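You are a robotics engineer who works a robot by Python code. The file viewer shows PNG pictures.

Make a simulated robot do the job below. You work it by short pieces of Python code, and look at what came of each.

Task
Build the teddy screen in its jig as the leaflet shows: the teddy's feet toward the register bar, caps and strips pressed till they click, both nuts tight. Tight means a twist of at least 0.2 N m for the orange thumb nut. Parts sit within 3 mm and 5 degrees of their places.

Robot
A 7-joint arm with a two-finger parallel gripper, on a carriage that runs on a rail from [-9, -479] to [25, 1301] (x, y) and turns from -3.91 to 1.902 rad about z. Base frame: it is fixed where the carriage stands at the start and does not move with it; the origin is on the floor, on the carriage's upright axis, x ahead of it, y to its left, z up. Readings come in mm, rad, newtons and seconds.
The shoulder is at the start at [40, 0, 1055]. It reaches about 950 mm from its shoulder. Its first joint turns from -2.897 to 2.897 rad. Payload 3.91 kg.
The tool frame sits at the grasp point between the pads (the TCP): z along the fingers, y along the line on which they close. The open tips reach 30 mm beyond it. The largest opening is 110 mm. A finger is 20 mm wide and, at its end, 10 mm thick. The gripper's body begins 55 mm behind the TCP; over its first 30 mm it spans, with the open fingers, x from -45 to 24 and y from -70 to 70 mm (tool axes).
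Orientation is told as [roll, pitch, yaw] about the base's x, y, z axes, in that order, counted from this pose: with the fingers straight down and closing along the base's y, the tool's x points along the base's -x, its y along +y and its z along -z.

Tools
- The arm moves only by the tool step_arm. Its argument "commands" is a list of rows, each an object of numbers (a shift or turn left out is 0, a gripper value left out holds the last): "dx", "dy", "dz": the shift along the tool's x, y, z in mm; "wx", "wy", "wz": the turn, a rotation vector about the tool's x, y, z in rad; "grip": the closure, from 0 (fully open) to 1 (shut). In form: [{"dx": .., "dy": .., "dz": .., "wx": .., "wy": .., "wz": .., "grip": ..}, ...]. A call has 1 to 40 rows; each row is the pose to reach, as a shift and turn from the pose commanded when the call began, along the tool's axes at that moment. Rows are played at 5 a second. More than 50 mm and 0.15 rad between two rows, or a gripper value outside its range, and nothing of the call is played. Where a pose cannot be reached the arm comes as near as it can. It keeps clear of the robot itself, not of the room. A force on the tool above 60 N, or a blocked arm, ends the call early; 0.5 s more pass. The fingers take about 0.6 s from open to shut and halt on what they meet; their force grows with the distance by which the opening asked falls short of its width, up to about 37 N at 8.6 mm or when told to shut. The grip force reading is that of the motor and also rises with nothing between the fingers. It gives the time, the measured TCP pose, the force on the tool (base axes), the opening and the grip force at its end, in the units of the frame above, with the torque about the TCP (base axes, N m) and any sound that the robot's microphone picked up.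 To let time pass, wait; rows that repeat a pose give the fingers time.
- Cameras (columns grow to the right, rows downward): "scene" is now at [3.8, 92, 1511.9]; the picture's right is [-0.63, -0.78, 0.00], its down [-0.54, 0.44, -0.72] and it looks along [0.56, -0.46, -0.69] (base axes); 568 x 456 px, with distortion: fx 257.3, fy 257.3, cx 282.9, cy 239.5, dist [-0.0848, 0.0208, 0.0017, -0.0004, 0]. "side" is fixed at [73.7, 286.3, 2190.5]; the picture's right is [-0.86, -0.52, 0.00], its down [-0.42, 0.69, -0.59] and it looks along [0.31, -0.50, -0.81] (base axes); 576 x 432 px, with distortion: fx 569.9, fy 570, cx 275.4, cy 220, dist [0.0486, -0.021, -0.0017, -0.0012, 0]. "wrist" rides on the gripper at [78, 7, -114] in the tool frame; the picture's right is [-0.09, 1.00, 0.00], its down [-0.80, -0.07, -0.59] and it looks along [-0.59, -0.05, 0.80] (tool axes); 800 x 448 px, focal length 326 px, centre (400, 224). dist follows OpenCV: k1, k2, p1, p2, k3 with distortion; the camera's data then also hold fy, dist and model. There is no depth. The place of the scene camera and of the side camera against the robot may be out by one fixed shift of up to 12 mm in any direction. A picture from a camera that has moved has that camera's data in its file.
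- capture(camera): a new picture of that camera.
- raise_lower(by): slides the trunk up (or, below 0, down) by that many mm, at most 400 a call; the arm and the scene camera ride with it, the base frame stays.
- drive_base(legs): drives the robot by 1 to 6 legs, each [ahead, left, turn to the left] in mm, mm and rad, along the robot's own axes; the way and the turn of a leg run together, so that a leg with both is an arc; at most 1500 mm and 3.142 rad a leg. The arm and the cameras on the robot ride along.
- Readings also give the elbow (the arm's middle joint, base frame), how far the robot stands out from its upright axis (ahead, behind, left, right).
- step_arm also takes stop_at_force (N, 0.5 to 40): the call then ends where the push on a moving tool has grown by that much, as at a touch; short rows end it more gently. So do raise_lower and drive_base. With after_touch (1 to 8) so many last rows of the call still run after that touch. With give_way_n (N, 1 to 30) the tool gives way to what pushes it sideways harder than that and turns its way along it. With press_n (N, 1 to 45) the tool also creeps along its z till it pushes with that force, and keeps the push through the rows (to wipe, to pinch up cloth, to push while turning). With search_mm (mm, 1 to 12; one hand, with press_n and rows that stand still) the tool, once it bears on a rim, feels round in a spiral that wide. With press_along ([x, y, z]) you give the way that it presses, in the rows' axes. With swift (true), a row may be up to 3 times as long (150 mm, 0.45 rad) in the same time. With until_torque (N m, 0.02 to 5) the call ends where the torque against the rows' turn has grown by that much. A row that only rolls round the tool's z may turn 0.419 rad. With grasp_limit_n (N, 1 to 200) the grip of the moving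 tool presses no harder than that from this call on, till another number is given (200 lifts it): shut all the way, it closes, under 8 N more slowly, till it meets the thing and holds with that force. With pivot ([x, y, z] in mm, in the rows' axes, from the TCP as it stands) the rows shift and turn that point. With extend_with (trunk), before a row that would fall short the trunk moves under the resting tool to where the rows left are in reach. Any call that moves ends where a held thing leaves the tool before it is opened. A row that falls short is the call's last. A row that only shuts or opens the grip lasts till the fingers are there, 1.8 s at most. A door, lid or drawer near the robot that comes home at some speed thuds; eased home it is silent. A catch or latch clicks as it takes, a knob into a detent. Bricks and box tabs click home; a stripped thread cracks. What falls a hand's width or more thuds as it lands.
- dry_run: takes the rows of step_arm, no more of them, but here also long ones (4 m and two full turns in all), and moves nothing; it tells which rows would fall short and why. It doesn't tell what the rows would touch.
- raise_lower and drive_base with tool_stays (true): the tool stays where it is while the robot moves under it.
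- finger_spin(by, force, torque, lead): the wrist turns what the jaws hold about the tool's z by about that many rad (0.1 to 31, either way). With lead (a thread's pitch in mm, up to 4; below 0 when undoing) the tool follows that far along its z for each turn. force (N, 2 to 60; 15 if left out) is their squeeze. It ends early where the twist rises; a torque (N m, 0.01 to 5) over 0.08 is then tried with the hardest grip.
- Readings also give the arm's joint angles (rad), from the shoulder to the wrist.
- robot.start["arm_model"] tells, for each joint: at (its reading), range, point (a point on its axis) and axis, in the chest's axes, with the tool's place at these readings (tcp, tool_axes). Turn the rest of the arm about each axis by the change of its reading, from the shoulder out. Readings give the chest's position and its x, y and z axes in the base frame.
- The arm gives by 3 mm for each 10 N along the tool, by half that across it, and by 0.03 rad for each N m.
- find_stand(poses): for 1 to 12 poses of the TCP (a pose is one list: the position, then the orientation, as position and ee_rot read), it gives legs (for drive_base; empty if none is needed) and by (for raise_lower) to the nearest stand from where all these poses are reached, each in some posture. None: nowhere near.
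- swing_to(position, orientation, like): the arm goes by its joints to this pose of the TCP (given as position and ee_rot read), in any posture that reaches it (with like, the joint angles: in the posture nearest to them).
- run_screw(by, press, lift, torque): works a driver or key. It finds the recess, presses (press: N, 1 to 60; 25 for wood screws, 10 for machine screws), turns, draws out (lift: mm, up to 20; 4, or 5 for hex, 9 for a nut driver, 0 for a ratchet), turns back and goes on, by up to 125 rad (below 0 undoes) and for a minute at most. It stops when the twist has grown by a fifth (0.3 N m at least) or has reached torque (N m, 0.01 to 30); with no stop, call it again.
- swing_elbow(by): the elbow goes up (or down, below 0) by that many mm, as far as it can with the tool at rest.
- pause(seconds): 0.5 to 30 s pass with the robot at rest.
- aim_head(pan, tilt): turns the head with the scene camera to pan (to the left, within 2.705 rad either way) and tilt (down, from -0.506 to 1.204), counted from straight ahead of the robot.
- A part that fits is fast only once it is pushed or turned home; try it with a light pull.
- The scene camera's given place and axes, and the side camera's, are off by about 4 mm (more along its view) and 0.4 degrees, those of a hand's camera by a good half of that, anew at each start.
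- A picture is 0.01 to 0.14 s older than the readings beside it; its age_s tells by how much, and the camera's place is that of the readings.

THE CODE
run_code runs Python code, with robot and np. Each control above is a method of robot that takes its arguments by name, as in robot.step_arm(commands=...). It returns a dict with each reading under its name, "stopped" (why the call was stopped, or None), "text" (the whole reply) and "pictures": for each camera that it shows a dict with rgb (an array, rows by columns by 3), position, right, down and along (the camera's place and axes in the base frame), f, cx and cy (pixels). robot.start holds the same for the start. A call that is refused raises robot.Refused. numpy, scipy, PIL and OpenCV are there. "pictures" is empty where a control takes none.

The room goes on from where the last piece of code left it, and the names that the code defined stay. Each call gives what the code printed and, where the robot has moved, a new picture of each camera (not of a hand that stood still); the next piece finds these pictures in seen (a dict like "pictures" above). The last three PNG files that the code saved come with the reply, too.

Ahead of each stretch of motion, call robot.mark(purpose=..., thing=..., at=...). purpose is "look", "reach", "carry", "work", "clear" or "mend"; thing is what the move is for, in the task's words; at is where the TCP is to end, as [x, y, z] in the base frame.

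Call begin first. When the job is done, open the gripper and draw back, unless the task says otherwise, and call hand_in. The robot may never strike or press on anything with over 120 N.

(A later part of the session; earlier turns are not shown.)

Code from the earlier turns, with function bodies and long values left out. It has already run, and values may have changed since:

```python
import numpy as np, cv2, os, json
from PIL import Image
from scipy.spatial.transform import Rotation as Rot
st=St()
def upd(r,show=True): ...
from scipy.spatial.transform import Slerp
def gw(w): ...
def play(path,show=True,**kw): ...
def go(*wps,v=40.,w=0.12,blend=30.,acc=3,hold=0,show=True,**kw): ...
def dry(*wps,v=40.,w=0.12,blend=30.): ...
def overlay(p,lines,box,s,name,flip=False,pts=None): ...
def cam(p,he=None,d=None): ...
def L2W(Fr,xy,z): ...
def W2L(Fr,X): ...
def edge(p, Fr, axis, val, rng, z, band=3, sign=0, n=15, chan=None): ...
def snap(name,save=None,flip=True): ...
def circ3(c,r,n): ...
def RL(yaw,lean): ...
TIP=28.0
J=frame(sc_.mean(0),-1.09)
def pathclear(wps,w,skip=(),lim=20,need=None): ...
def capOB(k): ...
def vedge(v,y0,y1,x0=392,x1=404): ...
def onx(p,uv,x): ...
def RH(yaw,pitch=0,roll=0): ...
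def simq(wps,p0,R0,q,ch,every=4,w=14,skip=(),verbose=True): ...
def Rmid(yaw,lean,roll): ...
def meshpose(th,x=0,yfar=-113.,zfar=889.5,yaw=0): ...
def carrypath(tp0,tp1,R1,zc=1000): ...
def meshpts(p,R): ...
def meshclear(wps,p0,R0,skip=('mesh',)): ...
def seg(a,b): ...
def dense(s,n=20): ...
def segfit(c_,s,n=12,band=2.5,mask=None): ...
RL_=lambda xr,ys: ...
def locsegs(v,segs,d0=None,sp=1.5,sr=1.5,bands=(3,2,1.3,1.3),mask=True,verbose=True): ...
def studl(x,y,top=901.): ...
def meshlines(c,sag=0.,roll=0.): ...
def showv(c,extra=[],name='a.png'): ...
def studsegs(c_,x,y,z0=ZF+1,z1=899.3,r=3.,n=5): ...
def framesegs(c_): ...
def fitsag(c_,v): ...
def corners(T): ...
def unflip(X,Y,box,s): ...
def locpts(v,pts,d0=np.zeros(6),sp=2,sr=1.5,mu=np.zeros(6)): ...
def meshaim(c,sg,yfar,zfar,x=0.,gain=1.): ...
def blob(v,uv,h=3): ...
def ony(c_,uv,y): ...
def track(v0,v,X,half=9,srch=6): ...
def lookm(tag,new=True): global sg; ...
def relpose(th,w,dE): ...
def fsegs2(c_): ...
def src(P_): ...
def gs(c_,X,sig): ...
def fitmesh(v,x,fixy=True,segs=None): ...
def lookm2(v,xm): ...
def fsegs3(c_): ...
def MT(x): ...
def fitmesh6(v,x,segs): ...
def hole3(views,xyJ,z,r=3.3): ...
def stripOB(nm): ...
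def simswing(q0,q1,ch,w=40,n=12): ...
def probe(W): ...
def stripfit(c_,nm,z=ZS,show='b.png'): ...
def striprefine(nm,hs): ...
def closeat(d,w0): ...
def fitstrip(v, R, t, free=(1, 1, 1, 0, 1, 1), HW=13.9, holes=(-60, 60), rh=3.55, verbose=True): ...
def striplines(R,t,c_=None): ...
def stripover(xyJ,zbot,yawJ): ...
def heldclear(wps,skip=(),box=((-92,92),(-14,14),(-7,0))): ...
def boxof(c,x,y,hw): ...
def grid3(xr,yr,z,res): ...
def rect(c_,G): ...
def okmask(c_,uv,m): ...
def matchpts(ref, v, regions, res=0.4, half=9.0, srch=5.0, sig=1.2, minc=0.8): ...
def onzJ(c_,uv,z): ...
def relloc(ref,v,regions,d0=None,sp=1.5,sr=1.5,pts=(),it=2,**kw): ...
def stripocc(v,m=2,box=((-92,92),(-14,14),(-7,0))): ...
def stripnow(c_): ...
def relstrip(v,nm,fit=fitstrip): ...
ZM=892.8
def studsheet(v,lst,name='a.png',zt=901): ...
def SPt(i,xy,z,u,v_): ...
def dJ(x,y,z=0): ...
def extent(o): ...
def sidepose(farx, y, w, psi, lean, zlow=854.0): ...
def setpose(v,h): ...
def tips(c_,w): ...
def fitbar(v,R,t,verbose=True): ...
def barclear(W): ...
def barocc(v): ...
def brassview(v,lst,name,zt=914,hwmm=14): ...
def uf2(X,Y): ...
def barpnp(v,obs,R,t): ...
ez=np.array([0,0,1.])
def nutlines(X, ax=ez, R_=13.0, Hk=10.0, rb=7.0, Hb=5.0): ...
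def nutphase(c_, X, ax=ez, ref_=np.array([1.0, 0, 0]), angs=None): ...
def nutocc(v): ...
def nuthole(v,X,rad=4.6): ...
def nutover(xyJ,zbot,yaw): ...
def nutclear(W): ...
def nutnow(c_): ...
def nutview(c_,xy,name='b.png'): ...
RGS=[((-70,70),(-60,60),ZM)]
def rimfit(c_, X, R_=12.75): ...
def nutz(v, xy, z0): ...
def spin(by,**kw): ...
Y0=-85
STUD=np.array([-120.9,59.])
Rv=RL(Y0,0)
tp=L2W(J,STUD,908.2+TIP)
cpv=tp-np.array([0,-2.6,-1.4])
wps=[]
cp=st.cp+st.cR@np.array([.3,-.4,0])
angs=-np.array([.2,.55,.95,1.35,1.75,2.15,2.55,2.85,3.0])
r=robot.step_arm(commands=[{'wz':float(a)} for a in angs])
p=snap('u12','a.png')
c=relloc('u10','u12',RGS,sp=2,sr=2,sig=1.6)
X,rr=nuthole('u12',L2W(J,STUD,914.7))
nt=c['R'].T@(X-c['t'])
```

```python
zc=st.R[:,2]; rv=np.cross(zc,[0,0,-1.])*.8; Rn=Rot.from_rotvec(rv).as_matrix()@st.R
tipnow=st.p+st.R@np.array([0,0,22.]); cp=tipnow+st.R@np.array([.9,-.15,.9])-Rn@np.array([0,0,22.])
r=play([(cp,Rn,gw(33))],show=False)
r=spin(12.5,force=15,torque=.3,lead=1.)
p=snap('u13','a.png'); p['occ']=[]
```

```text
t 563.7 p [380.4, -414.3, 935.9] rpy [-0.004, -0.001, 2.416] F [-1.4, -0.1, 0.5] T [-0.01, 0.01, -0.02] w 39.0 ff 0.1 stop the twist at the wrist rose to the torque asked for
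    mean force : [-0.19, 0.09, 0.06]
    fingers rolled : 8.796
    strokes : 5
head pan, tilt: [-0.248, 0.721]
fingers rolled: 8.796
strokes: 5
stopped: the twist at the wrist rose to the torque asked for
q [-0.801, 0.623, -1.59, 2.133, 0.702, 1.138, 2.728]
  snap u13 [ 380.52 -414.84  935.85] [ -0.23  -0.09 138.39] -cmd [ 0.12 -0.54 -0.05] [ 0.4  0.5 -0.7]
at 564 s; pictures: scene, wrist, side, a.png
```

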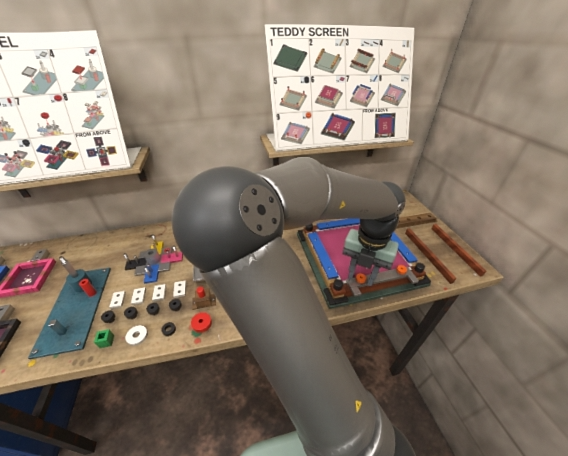

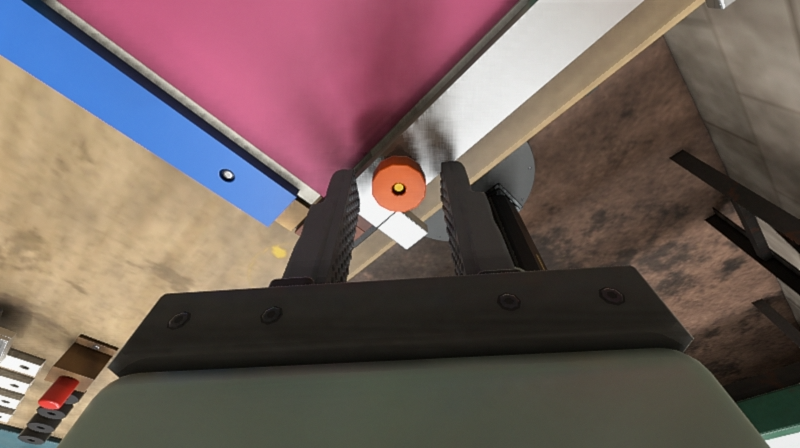

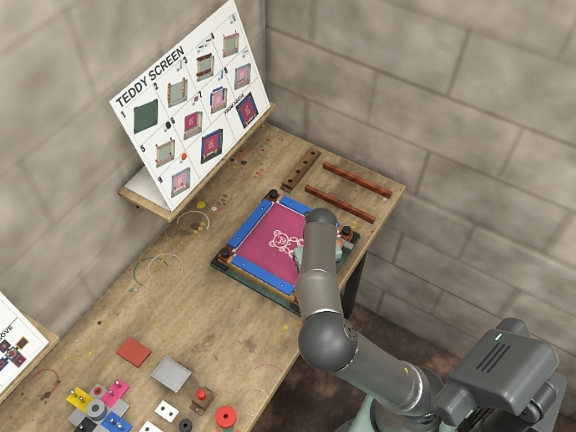

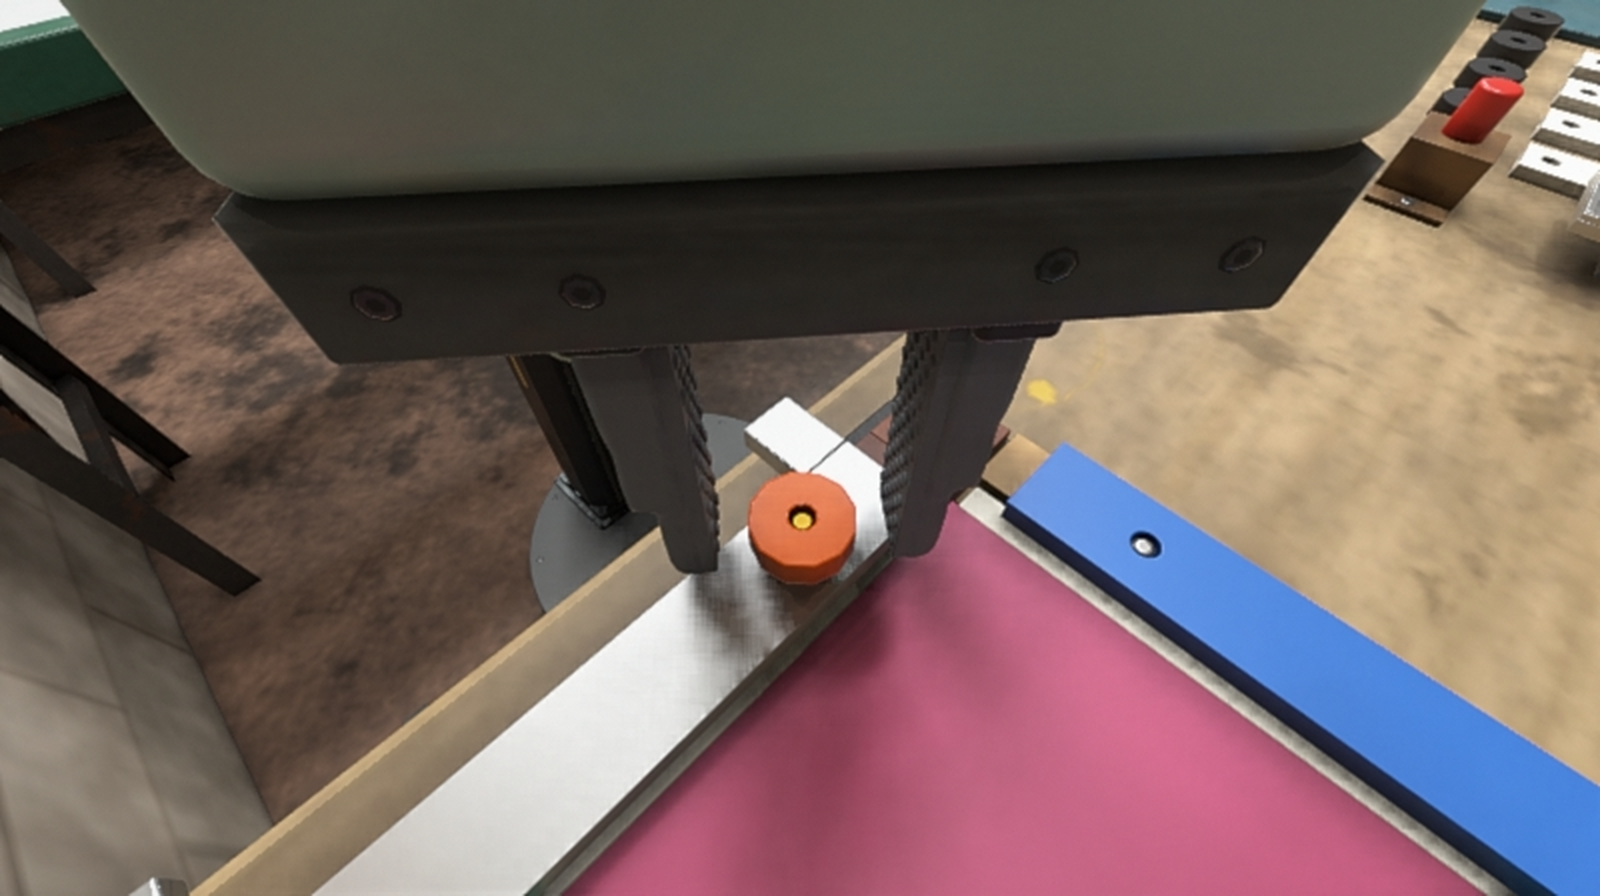

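```python
up=st.p+[0,0,35]; end=np.array([450,-150,1050.])
W=[(up,None,gw(45)),(np.array([400,-340,1020.]),RL(-165,6),gw(80)),(end,RL(-90,25),0.)]
pathclear(W,None,lim=35,skip=('bar','frame','studs')); r_=dry(*W,w=.14)
assert 'every row' in r_['text']
robot.mark(purpose='clear',thing='orange thumb nut',at=end.tolist())
r=go(*W,v=35,w=.14,blend=25,hold=1)
p=snap('z1','a.png'); p['occ']=[]
```

```text
clear: [(21, ('fing', 'dNL')), (30, ('fing', 'sL'))] q[-1.49, 0.59, -1.5, 1.75, 0.16, 1.35, 1.54] e0.0 reach532
21 every row is in reach
t 568.4 p [452.0, -150.7, 1048.6] rpy [0.001, -0.434, -1.57] F [0.3, -0.2, -0.9] T [-0.01, -0.03, 0.0] w 109.3 ff 0.0 stop None
    joints allow a turn about the tool's z of : [2.269, -5.061]
   meas-cmd [ 2.  -0.7 -1.4] [0.0023, -0.0009, 0.0012] q [-1.438, 0.452, -1.33, 1.745, 0.007, 1.333, 1.688] elbow [96.7, -81.8, 1293.8] chest [-3.3, -250.5, 957.9]
  snap z1 [ 452.49 -151.06 1048.62] [  0.15 -24.85 -89.99] -cmd [ 2.49 -1.06 -1.38] [ 2.6 -2.4  1.2]
at 568 s; pictures: scene, wrist, side, a.png
```

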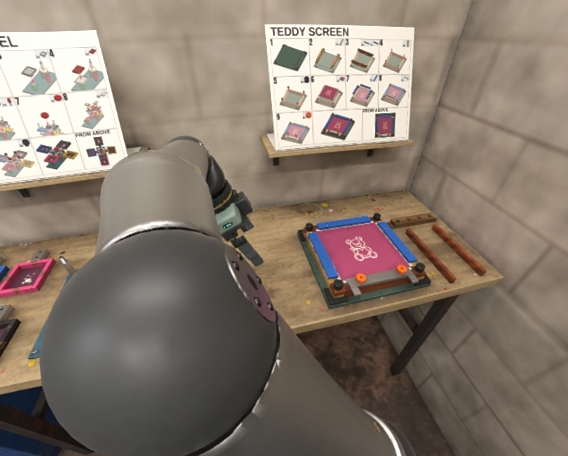

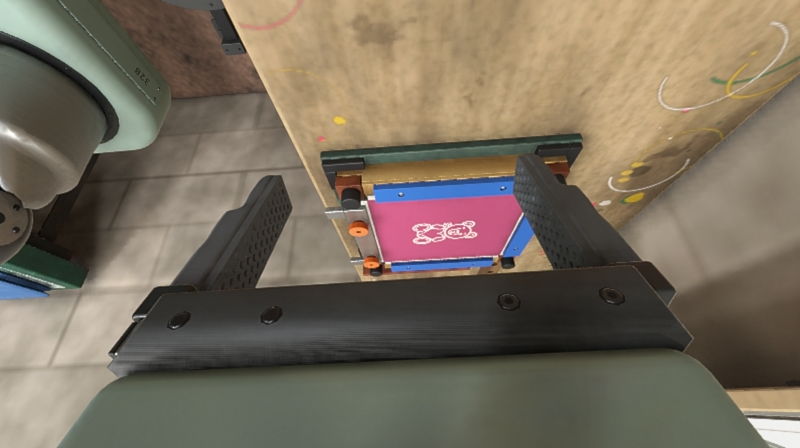

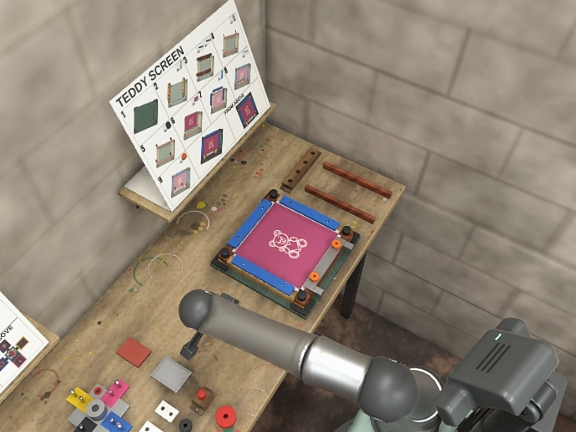

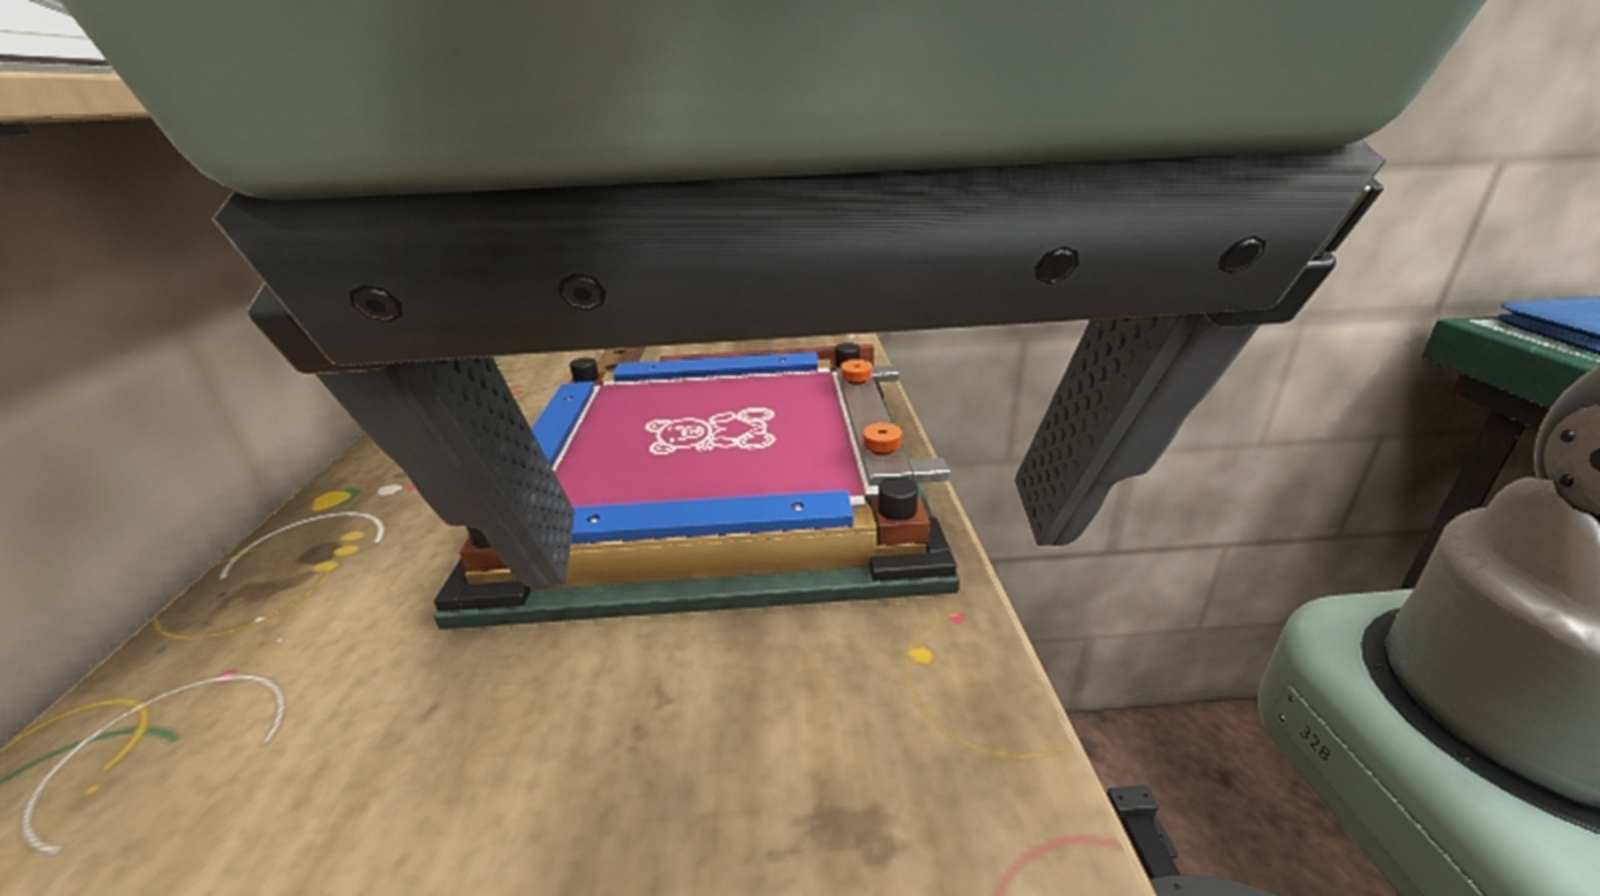

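```python
c=cam('u10')
print('left strip inner top edge',edge(c,J,1,106,(-85,-20),900.7,band=2.5),'pink edge left',edge(c,J,1,101.5,(-85,-20),ZM,band=2.))
c=cam('u4')
print('right strip inner top',edge(c,J,1,-106,(-50,80),900.7,band=2.5),'pink edge right',edge(c,J,1,-104,(-50,80),ZM,band=1.8))
c=cam('t9')
print('bar edges',edge(c,J,0,-106,(-30,20),900.3,band=2),edge(c,J,0,-134,(-30,20),900.3,band=2),'pink front',edge(c,J,0,-103,(-30,20),ZM,band=1.6))
c=relloc('q4','z1',RGS,d0=[0,-2,-1,0,0,0],sp=2,sr=2,sig=2.6,minc=.6)
L=[]
for (xr,yr) in (((-92,92),(106,134)),((-92,92),(-134,-106)),((106,134),(-92,92)),((-134,-106),(-92,92))):
    L.append(np.array([L2W(J,(x,y),900.4) for x,y in((xr[0],yr[0]),(xr[1],yr[0]),(xr[1],yr[1]),(xr[0],yr[1]),(xr[0],yr[0]))]))
for x in(-120,120):
    for y in(-120,120): L.append(np.array(circ3(L2W(J,(x,y),910.5),11.75,ez)))
for y in(-60,60): L.append(np.array(circ3(L2W(J,(-120,y),913.4),13,ez)))
a=overlay(c,L,(310,125,595,285),5,None,flip=True); b=overlay(c,[],(310,125,595,285),5,None,flip=True)
Image.fromarray(np.vstack([a,b])).save('a.png')
s0=robot.start['pictures']['side']['rgb']; s1=robot.capture(camera='side')['pictures']['side']['rgb']
Image.fromarray(cv2.resize(np.hstack([s0,s1]),None,fx=1.6,fy=1.6,interpolation=cv2.INTER_CUBIC)).save('b.png')
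Image.fromarray(cv2.resize(s1[180:325,200:372],None,fx=6,fy=6,interpolation=cv2.INTER_CUBIC)).save('c.png')
```

```text
left strip inner top edge (np.float64(104.75), np.float64(1.2), 0.94) pink edge left (np.float64(101.87), np.float64(-0.16), 0.08)
right strip inner top (np.float64(-106.1), np.float64(-0.15), 0.28) pink edge right (np.float64(-103.89), np.float64(-0.05), 0.42)
bar edges (np.float64(-105.29), np.float64(0.09), 0.04) (np.float64(-134.2), np.float64(-0.25), 0.07) pink front (np.float64(-103.79), np.float64(0.09), 0.03)
n 97 {np.float64(892.8): (97, [0.13, 0.27])} d [-0.98 -5.2  -1.05  4.26 -2.13 -2.9 ] +- [0.94 0.64 0.8  1.82 1.6  2.34]
at 568 s; pictures: a.png, b.png, c.png
```

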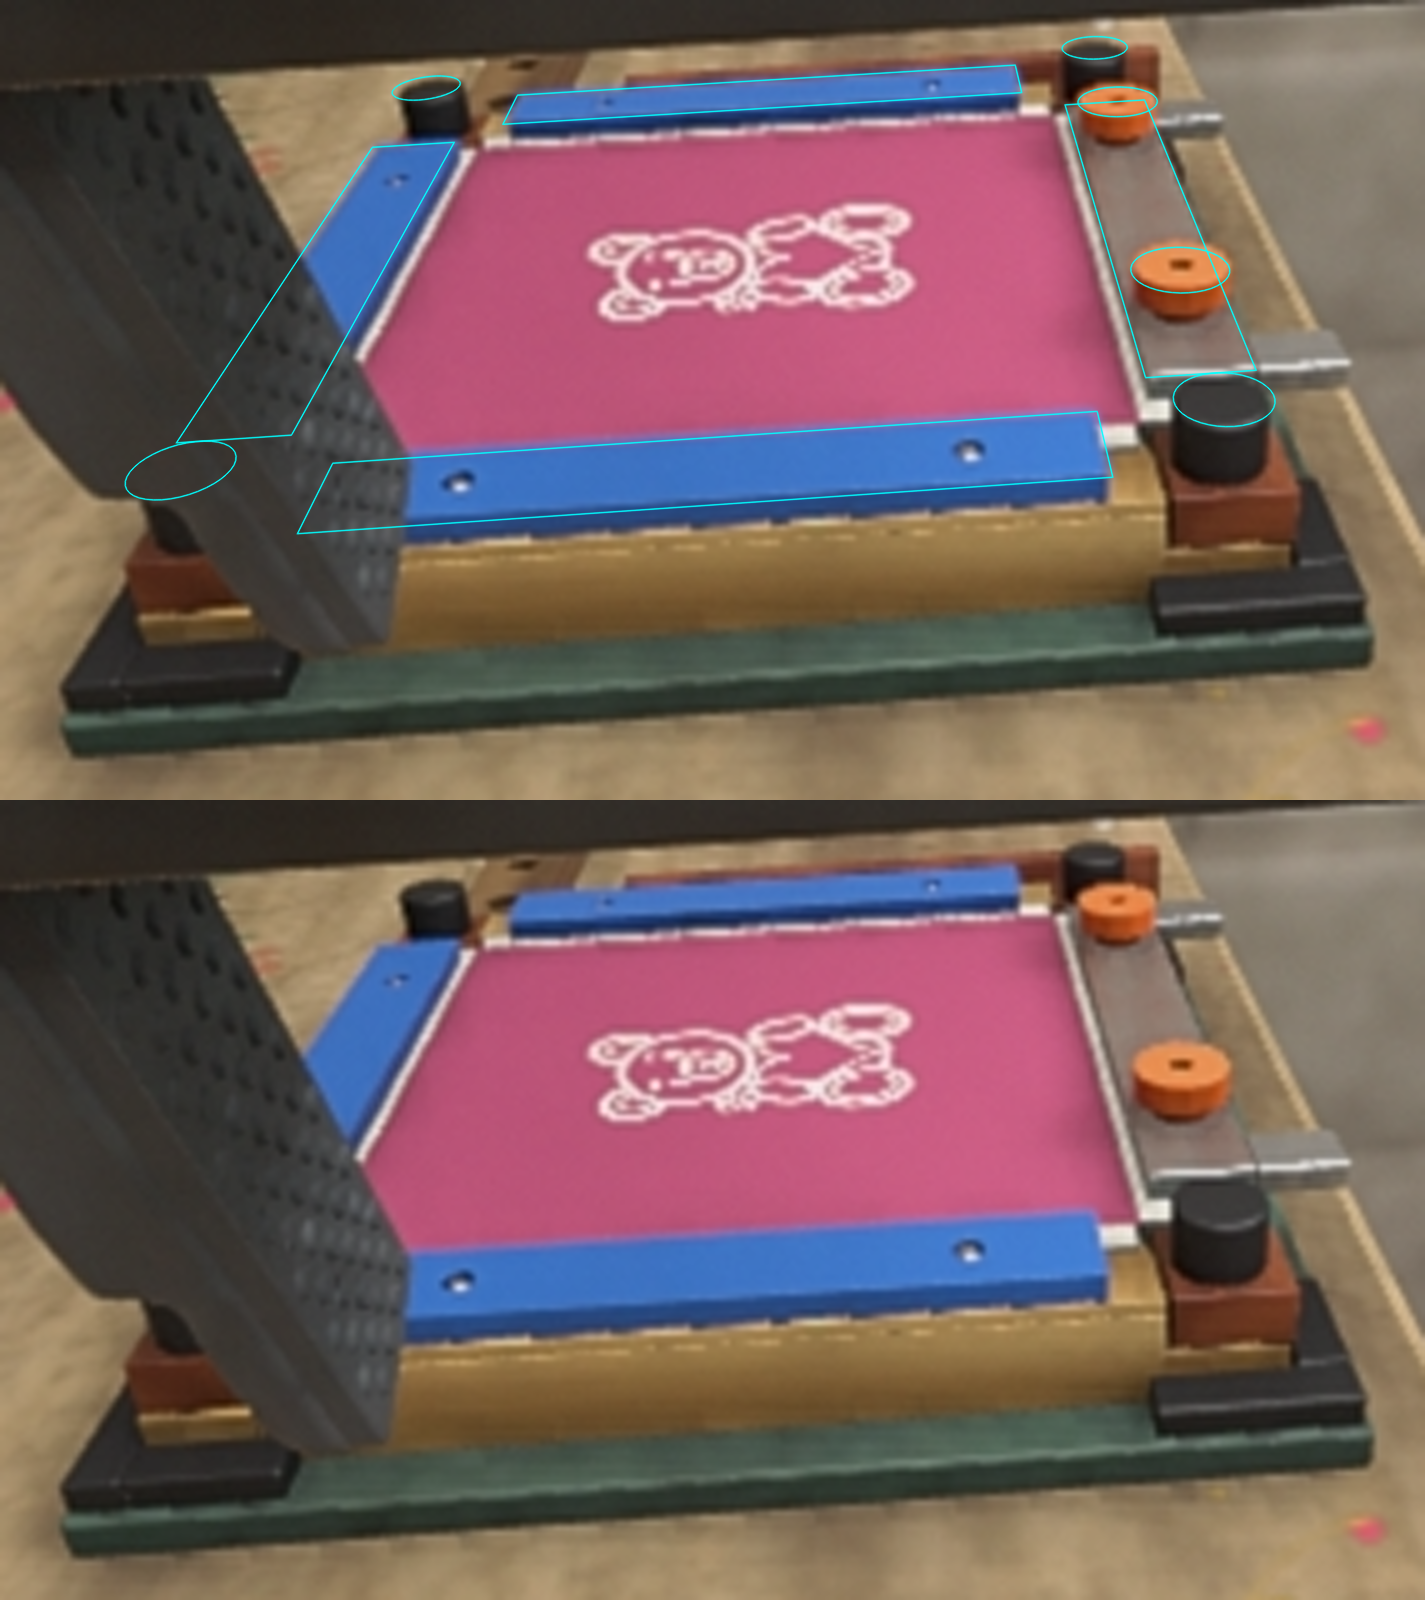

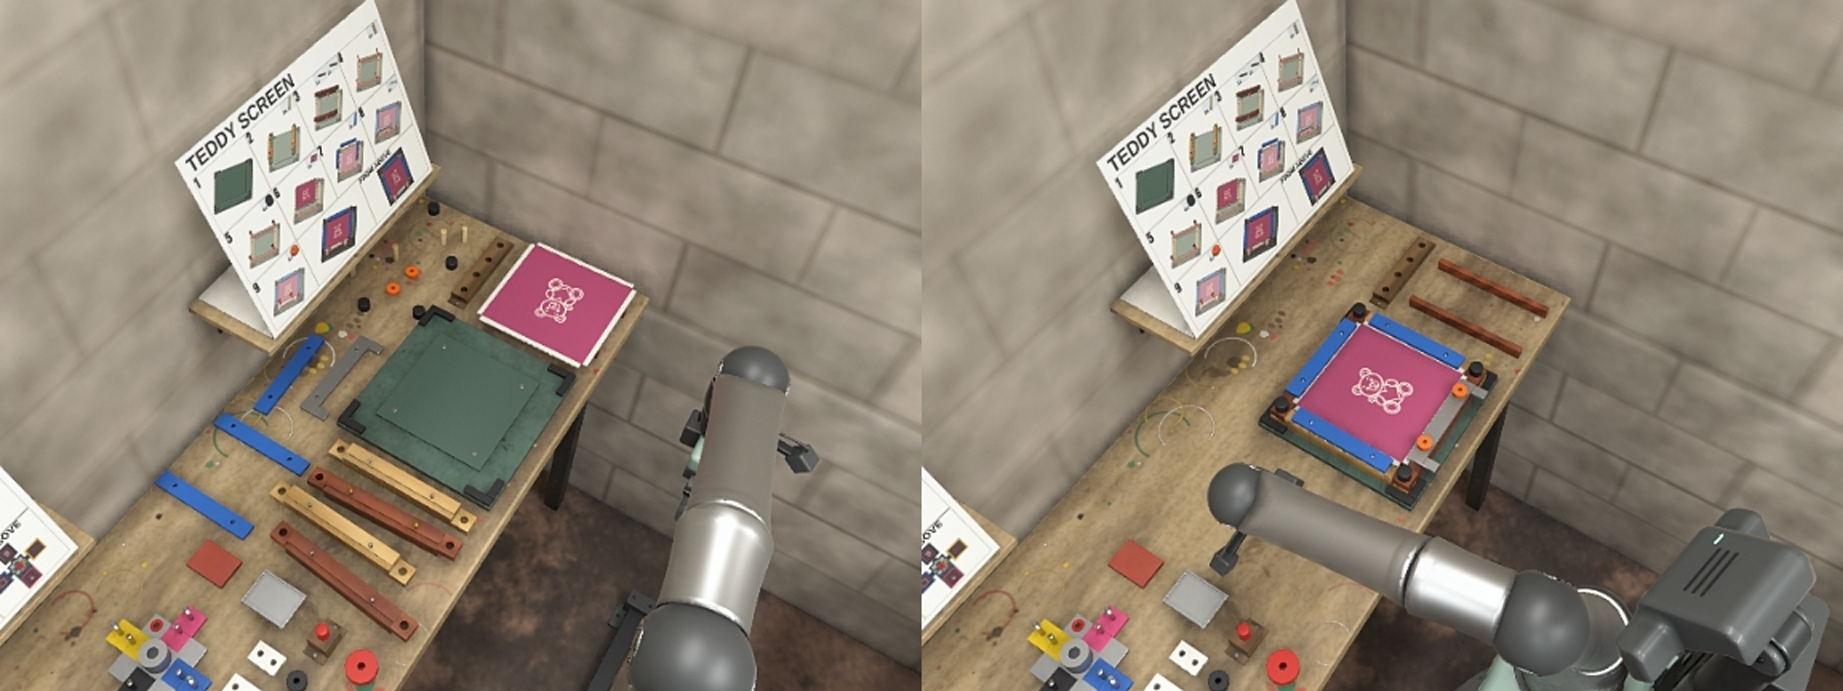

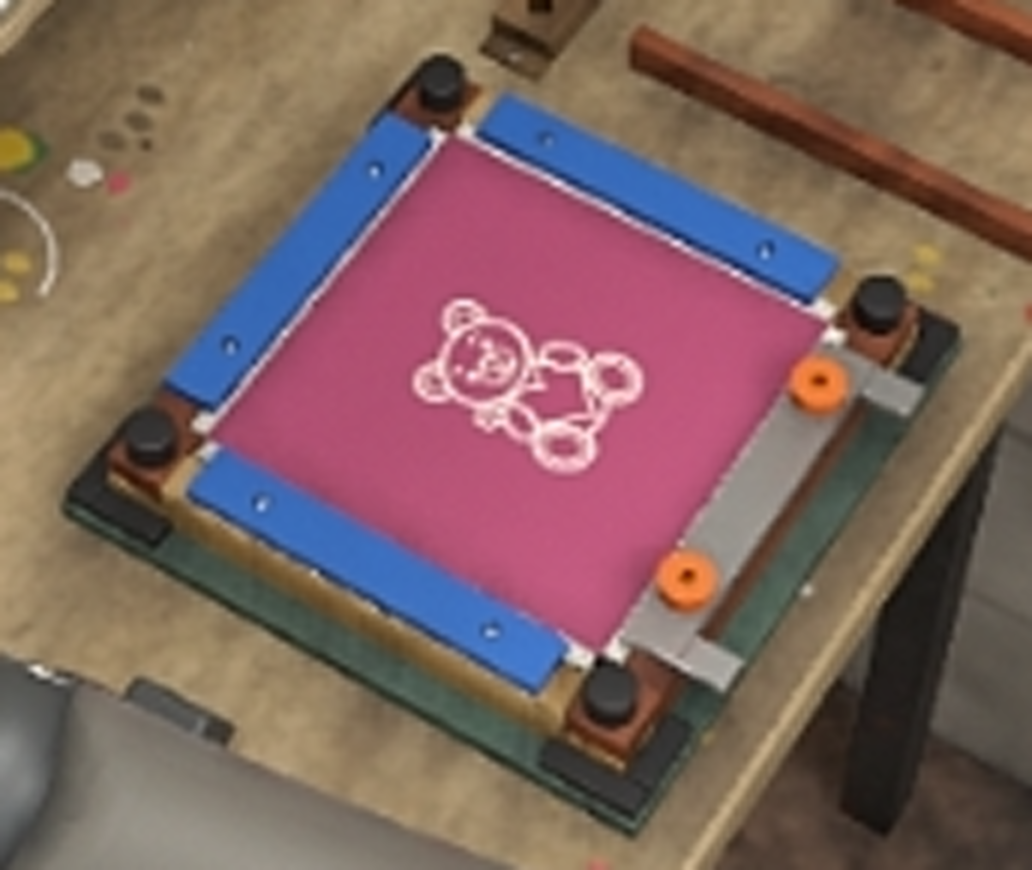

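Request:
hand_in()

```text
Handed in.
```

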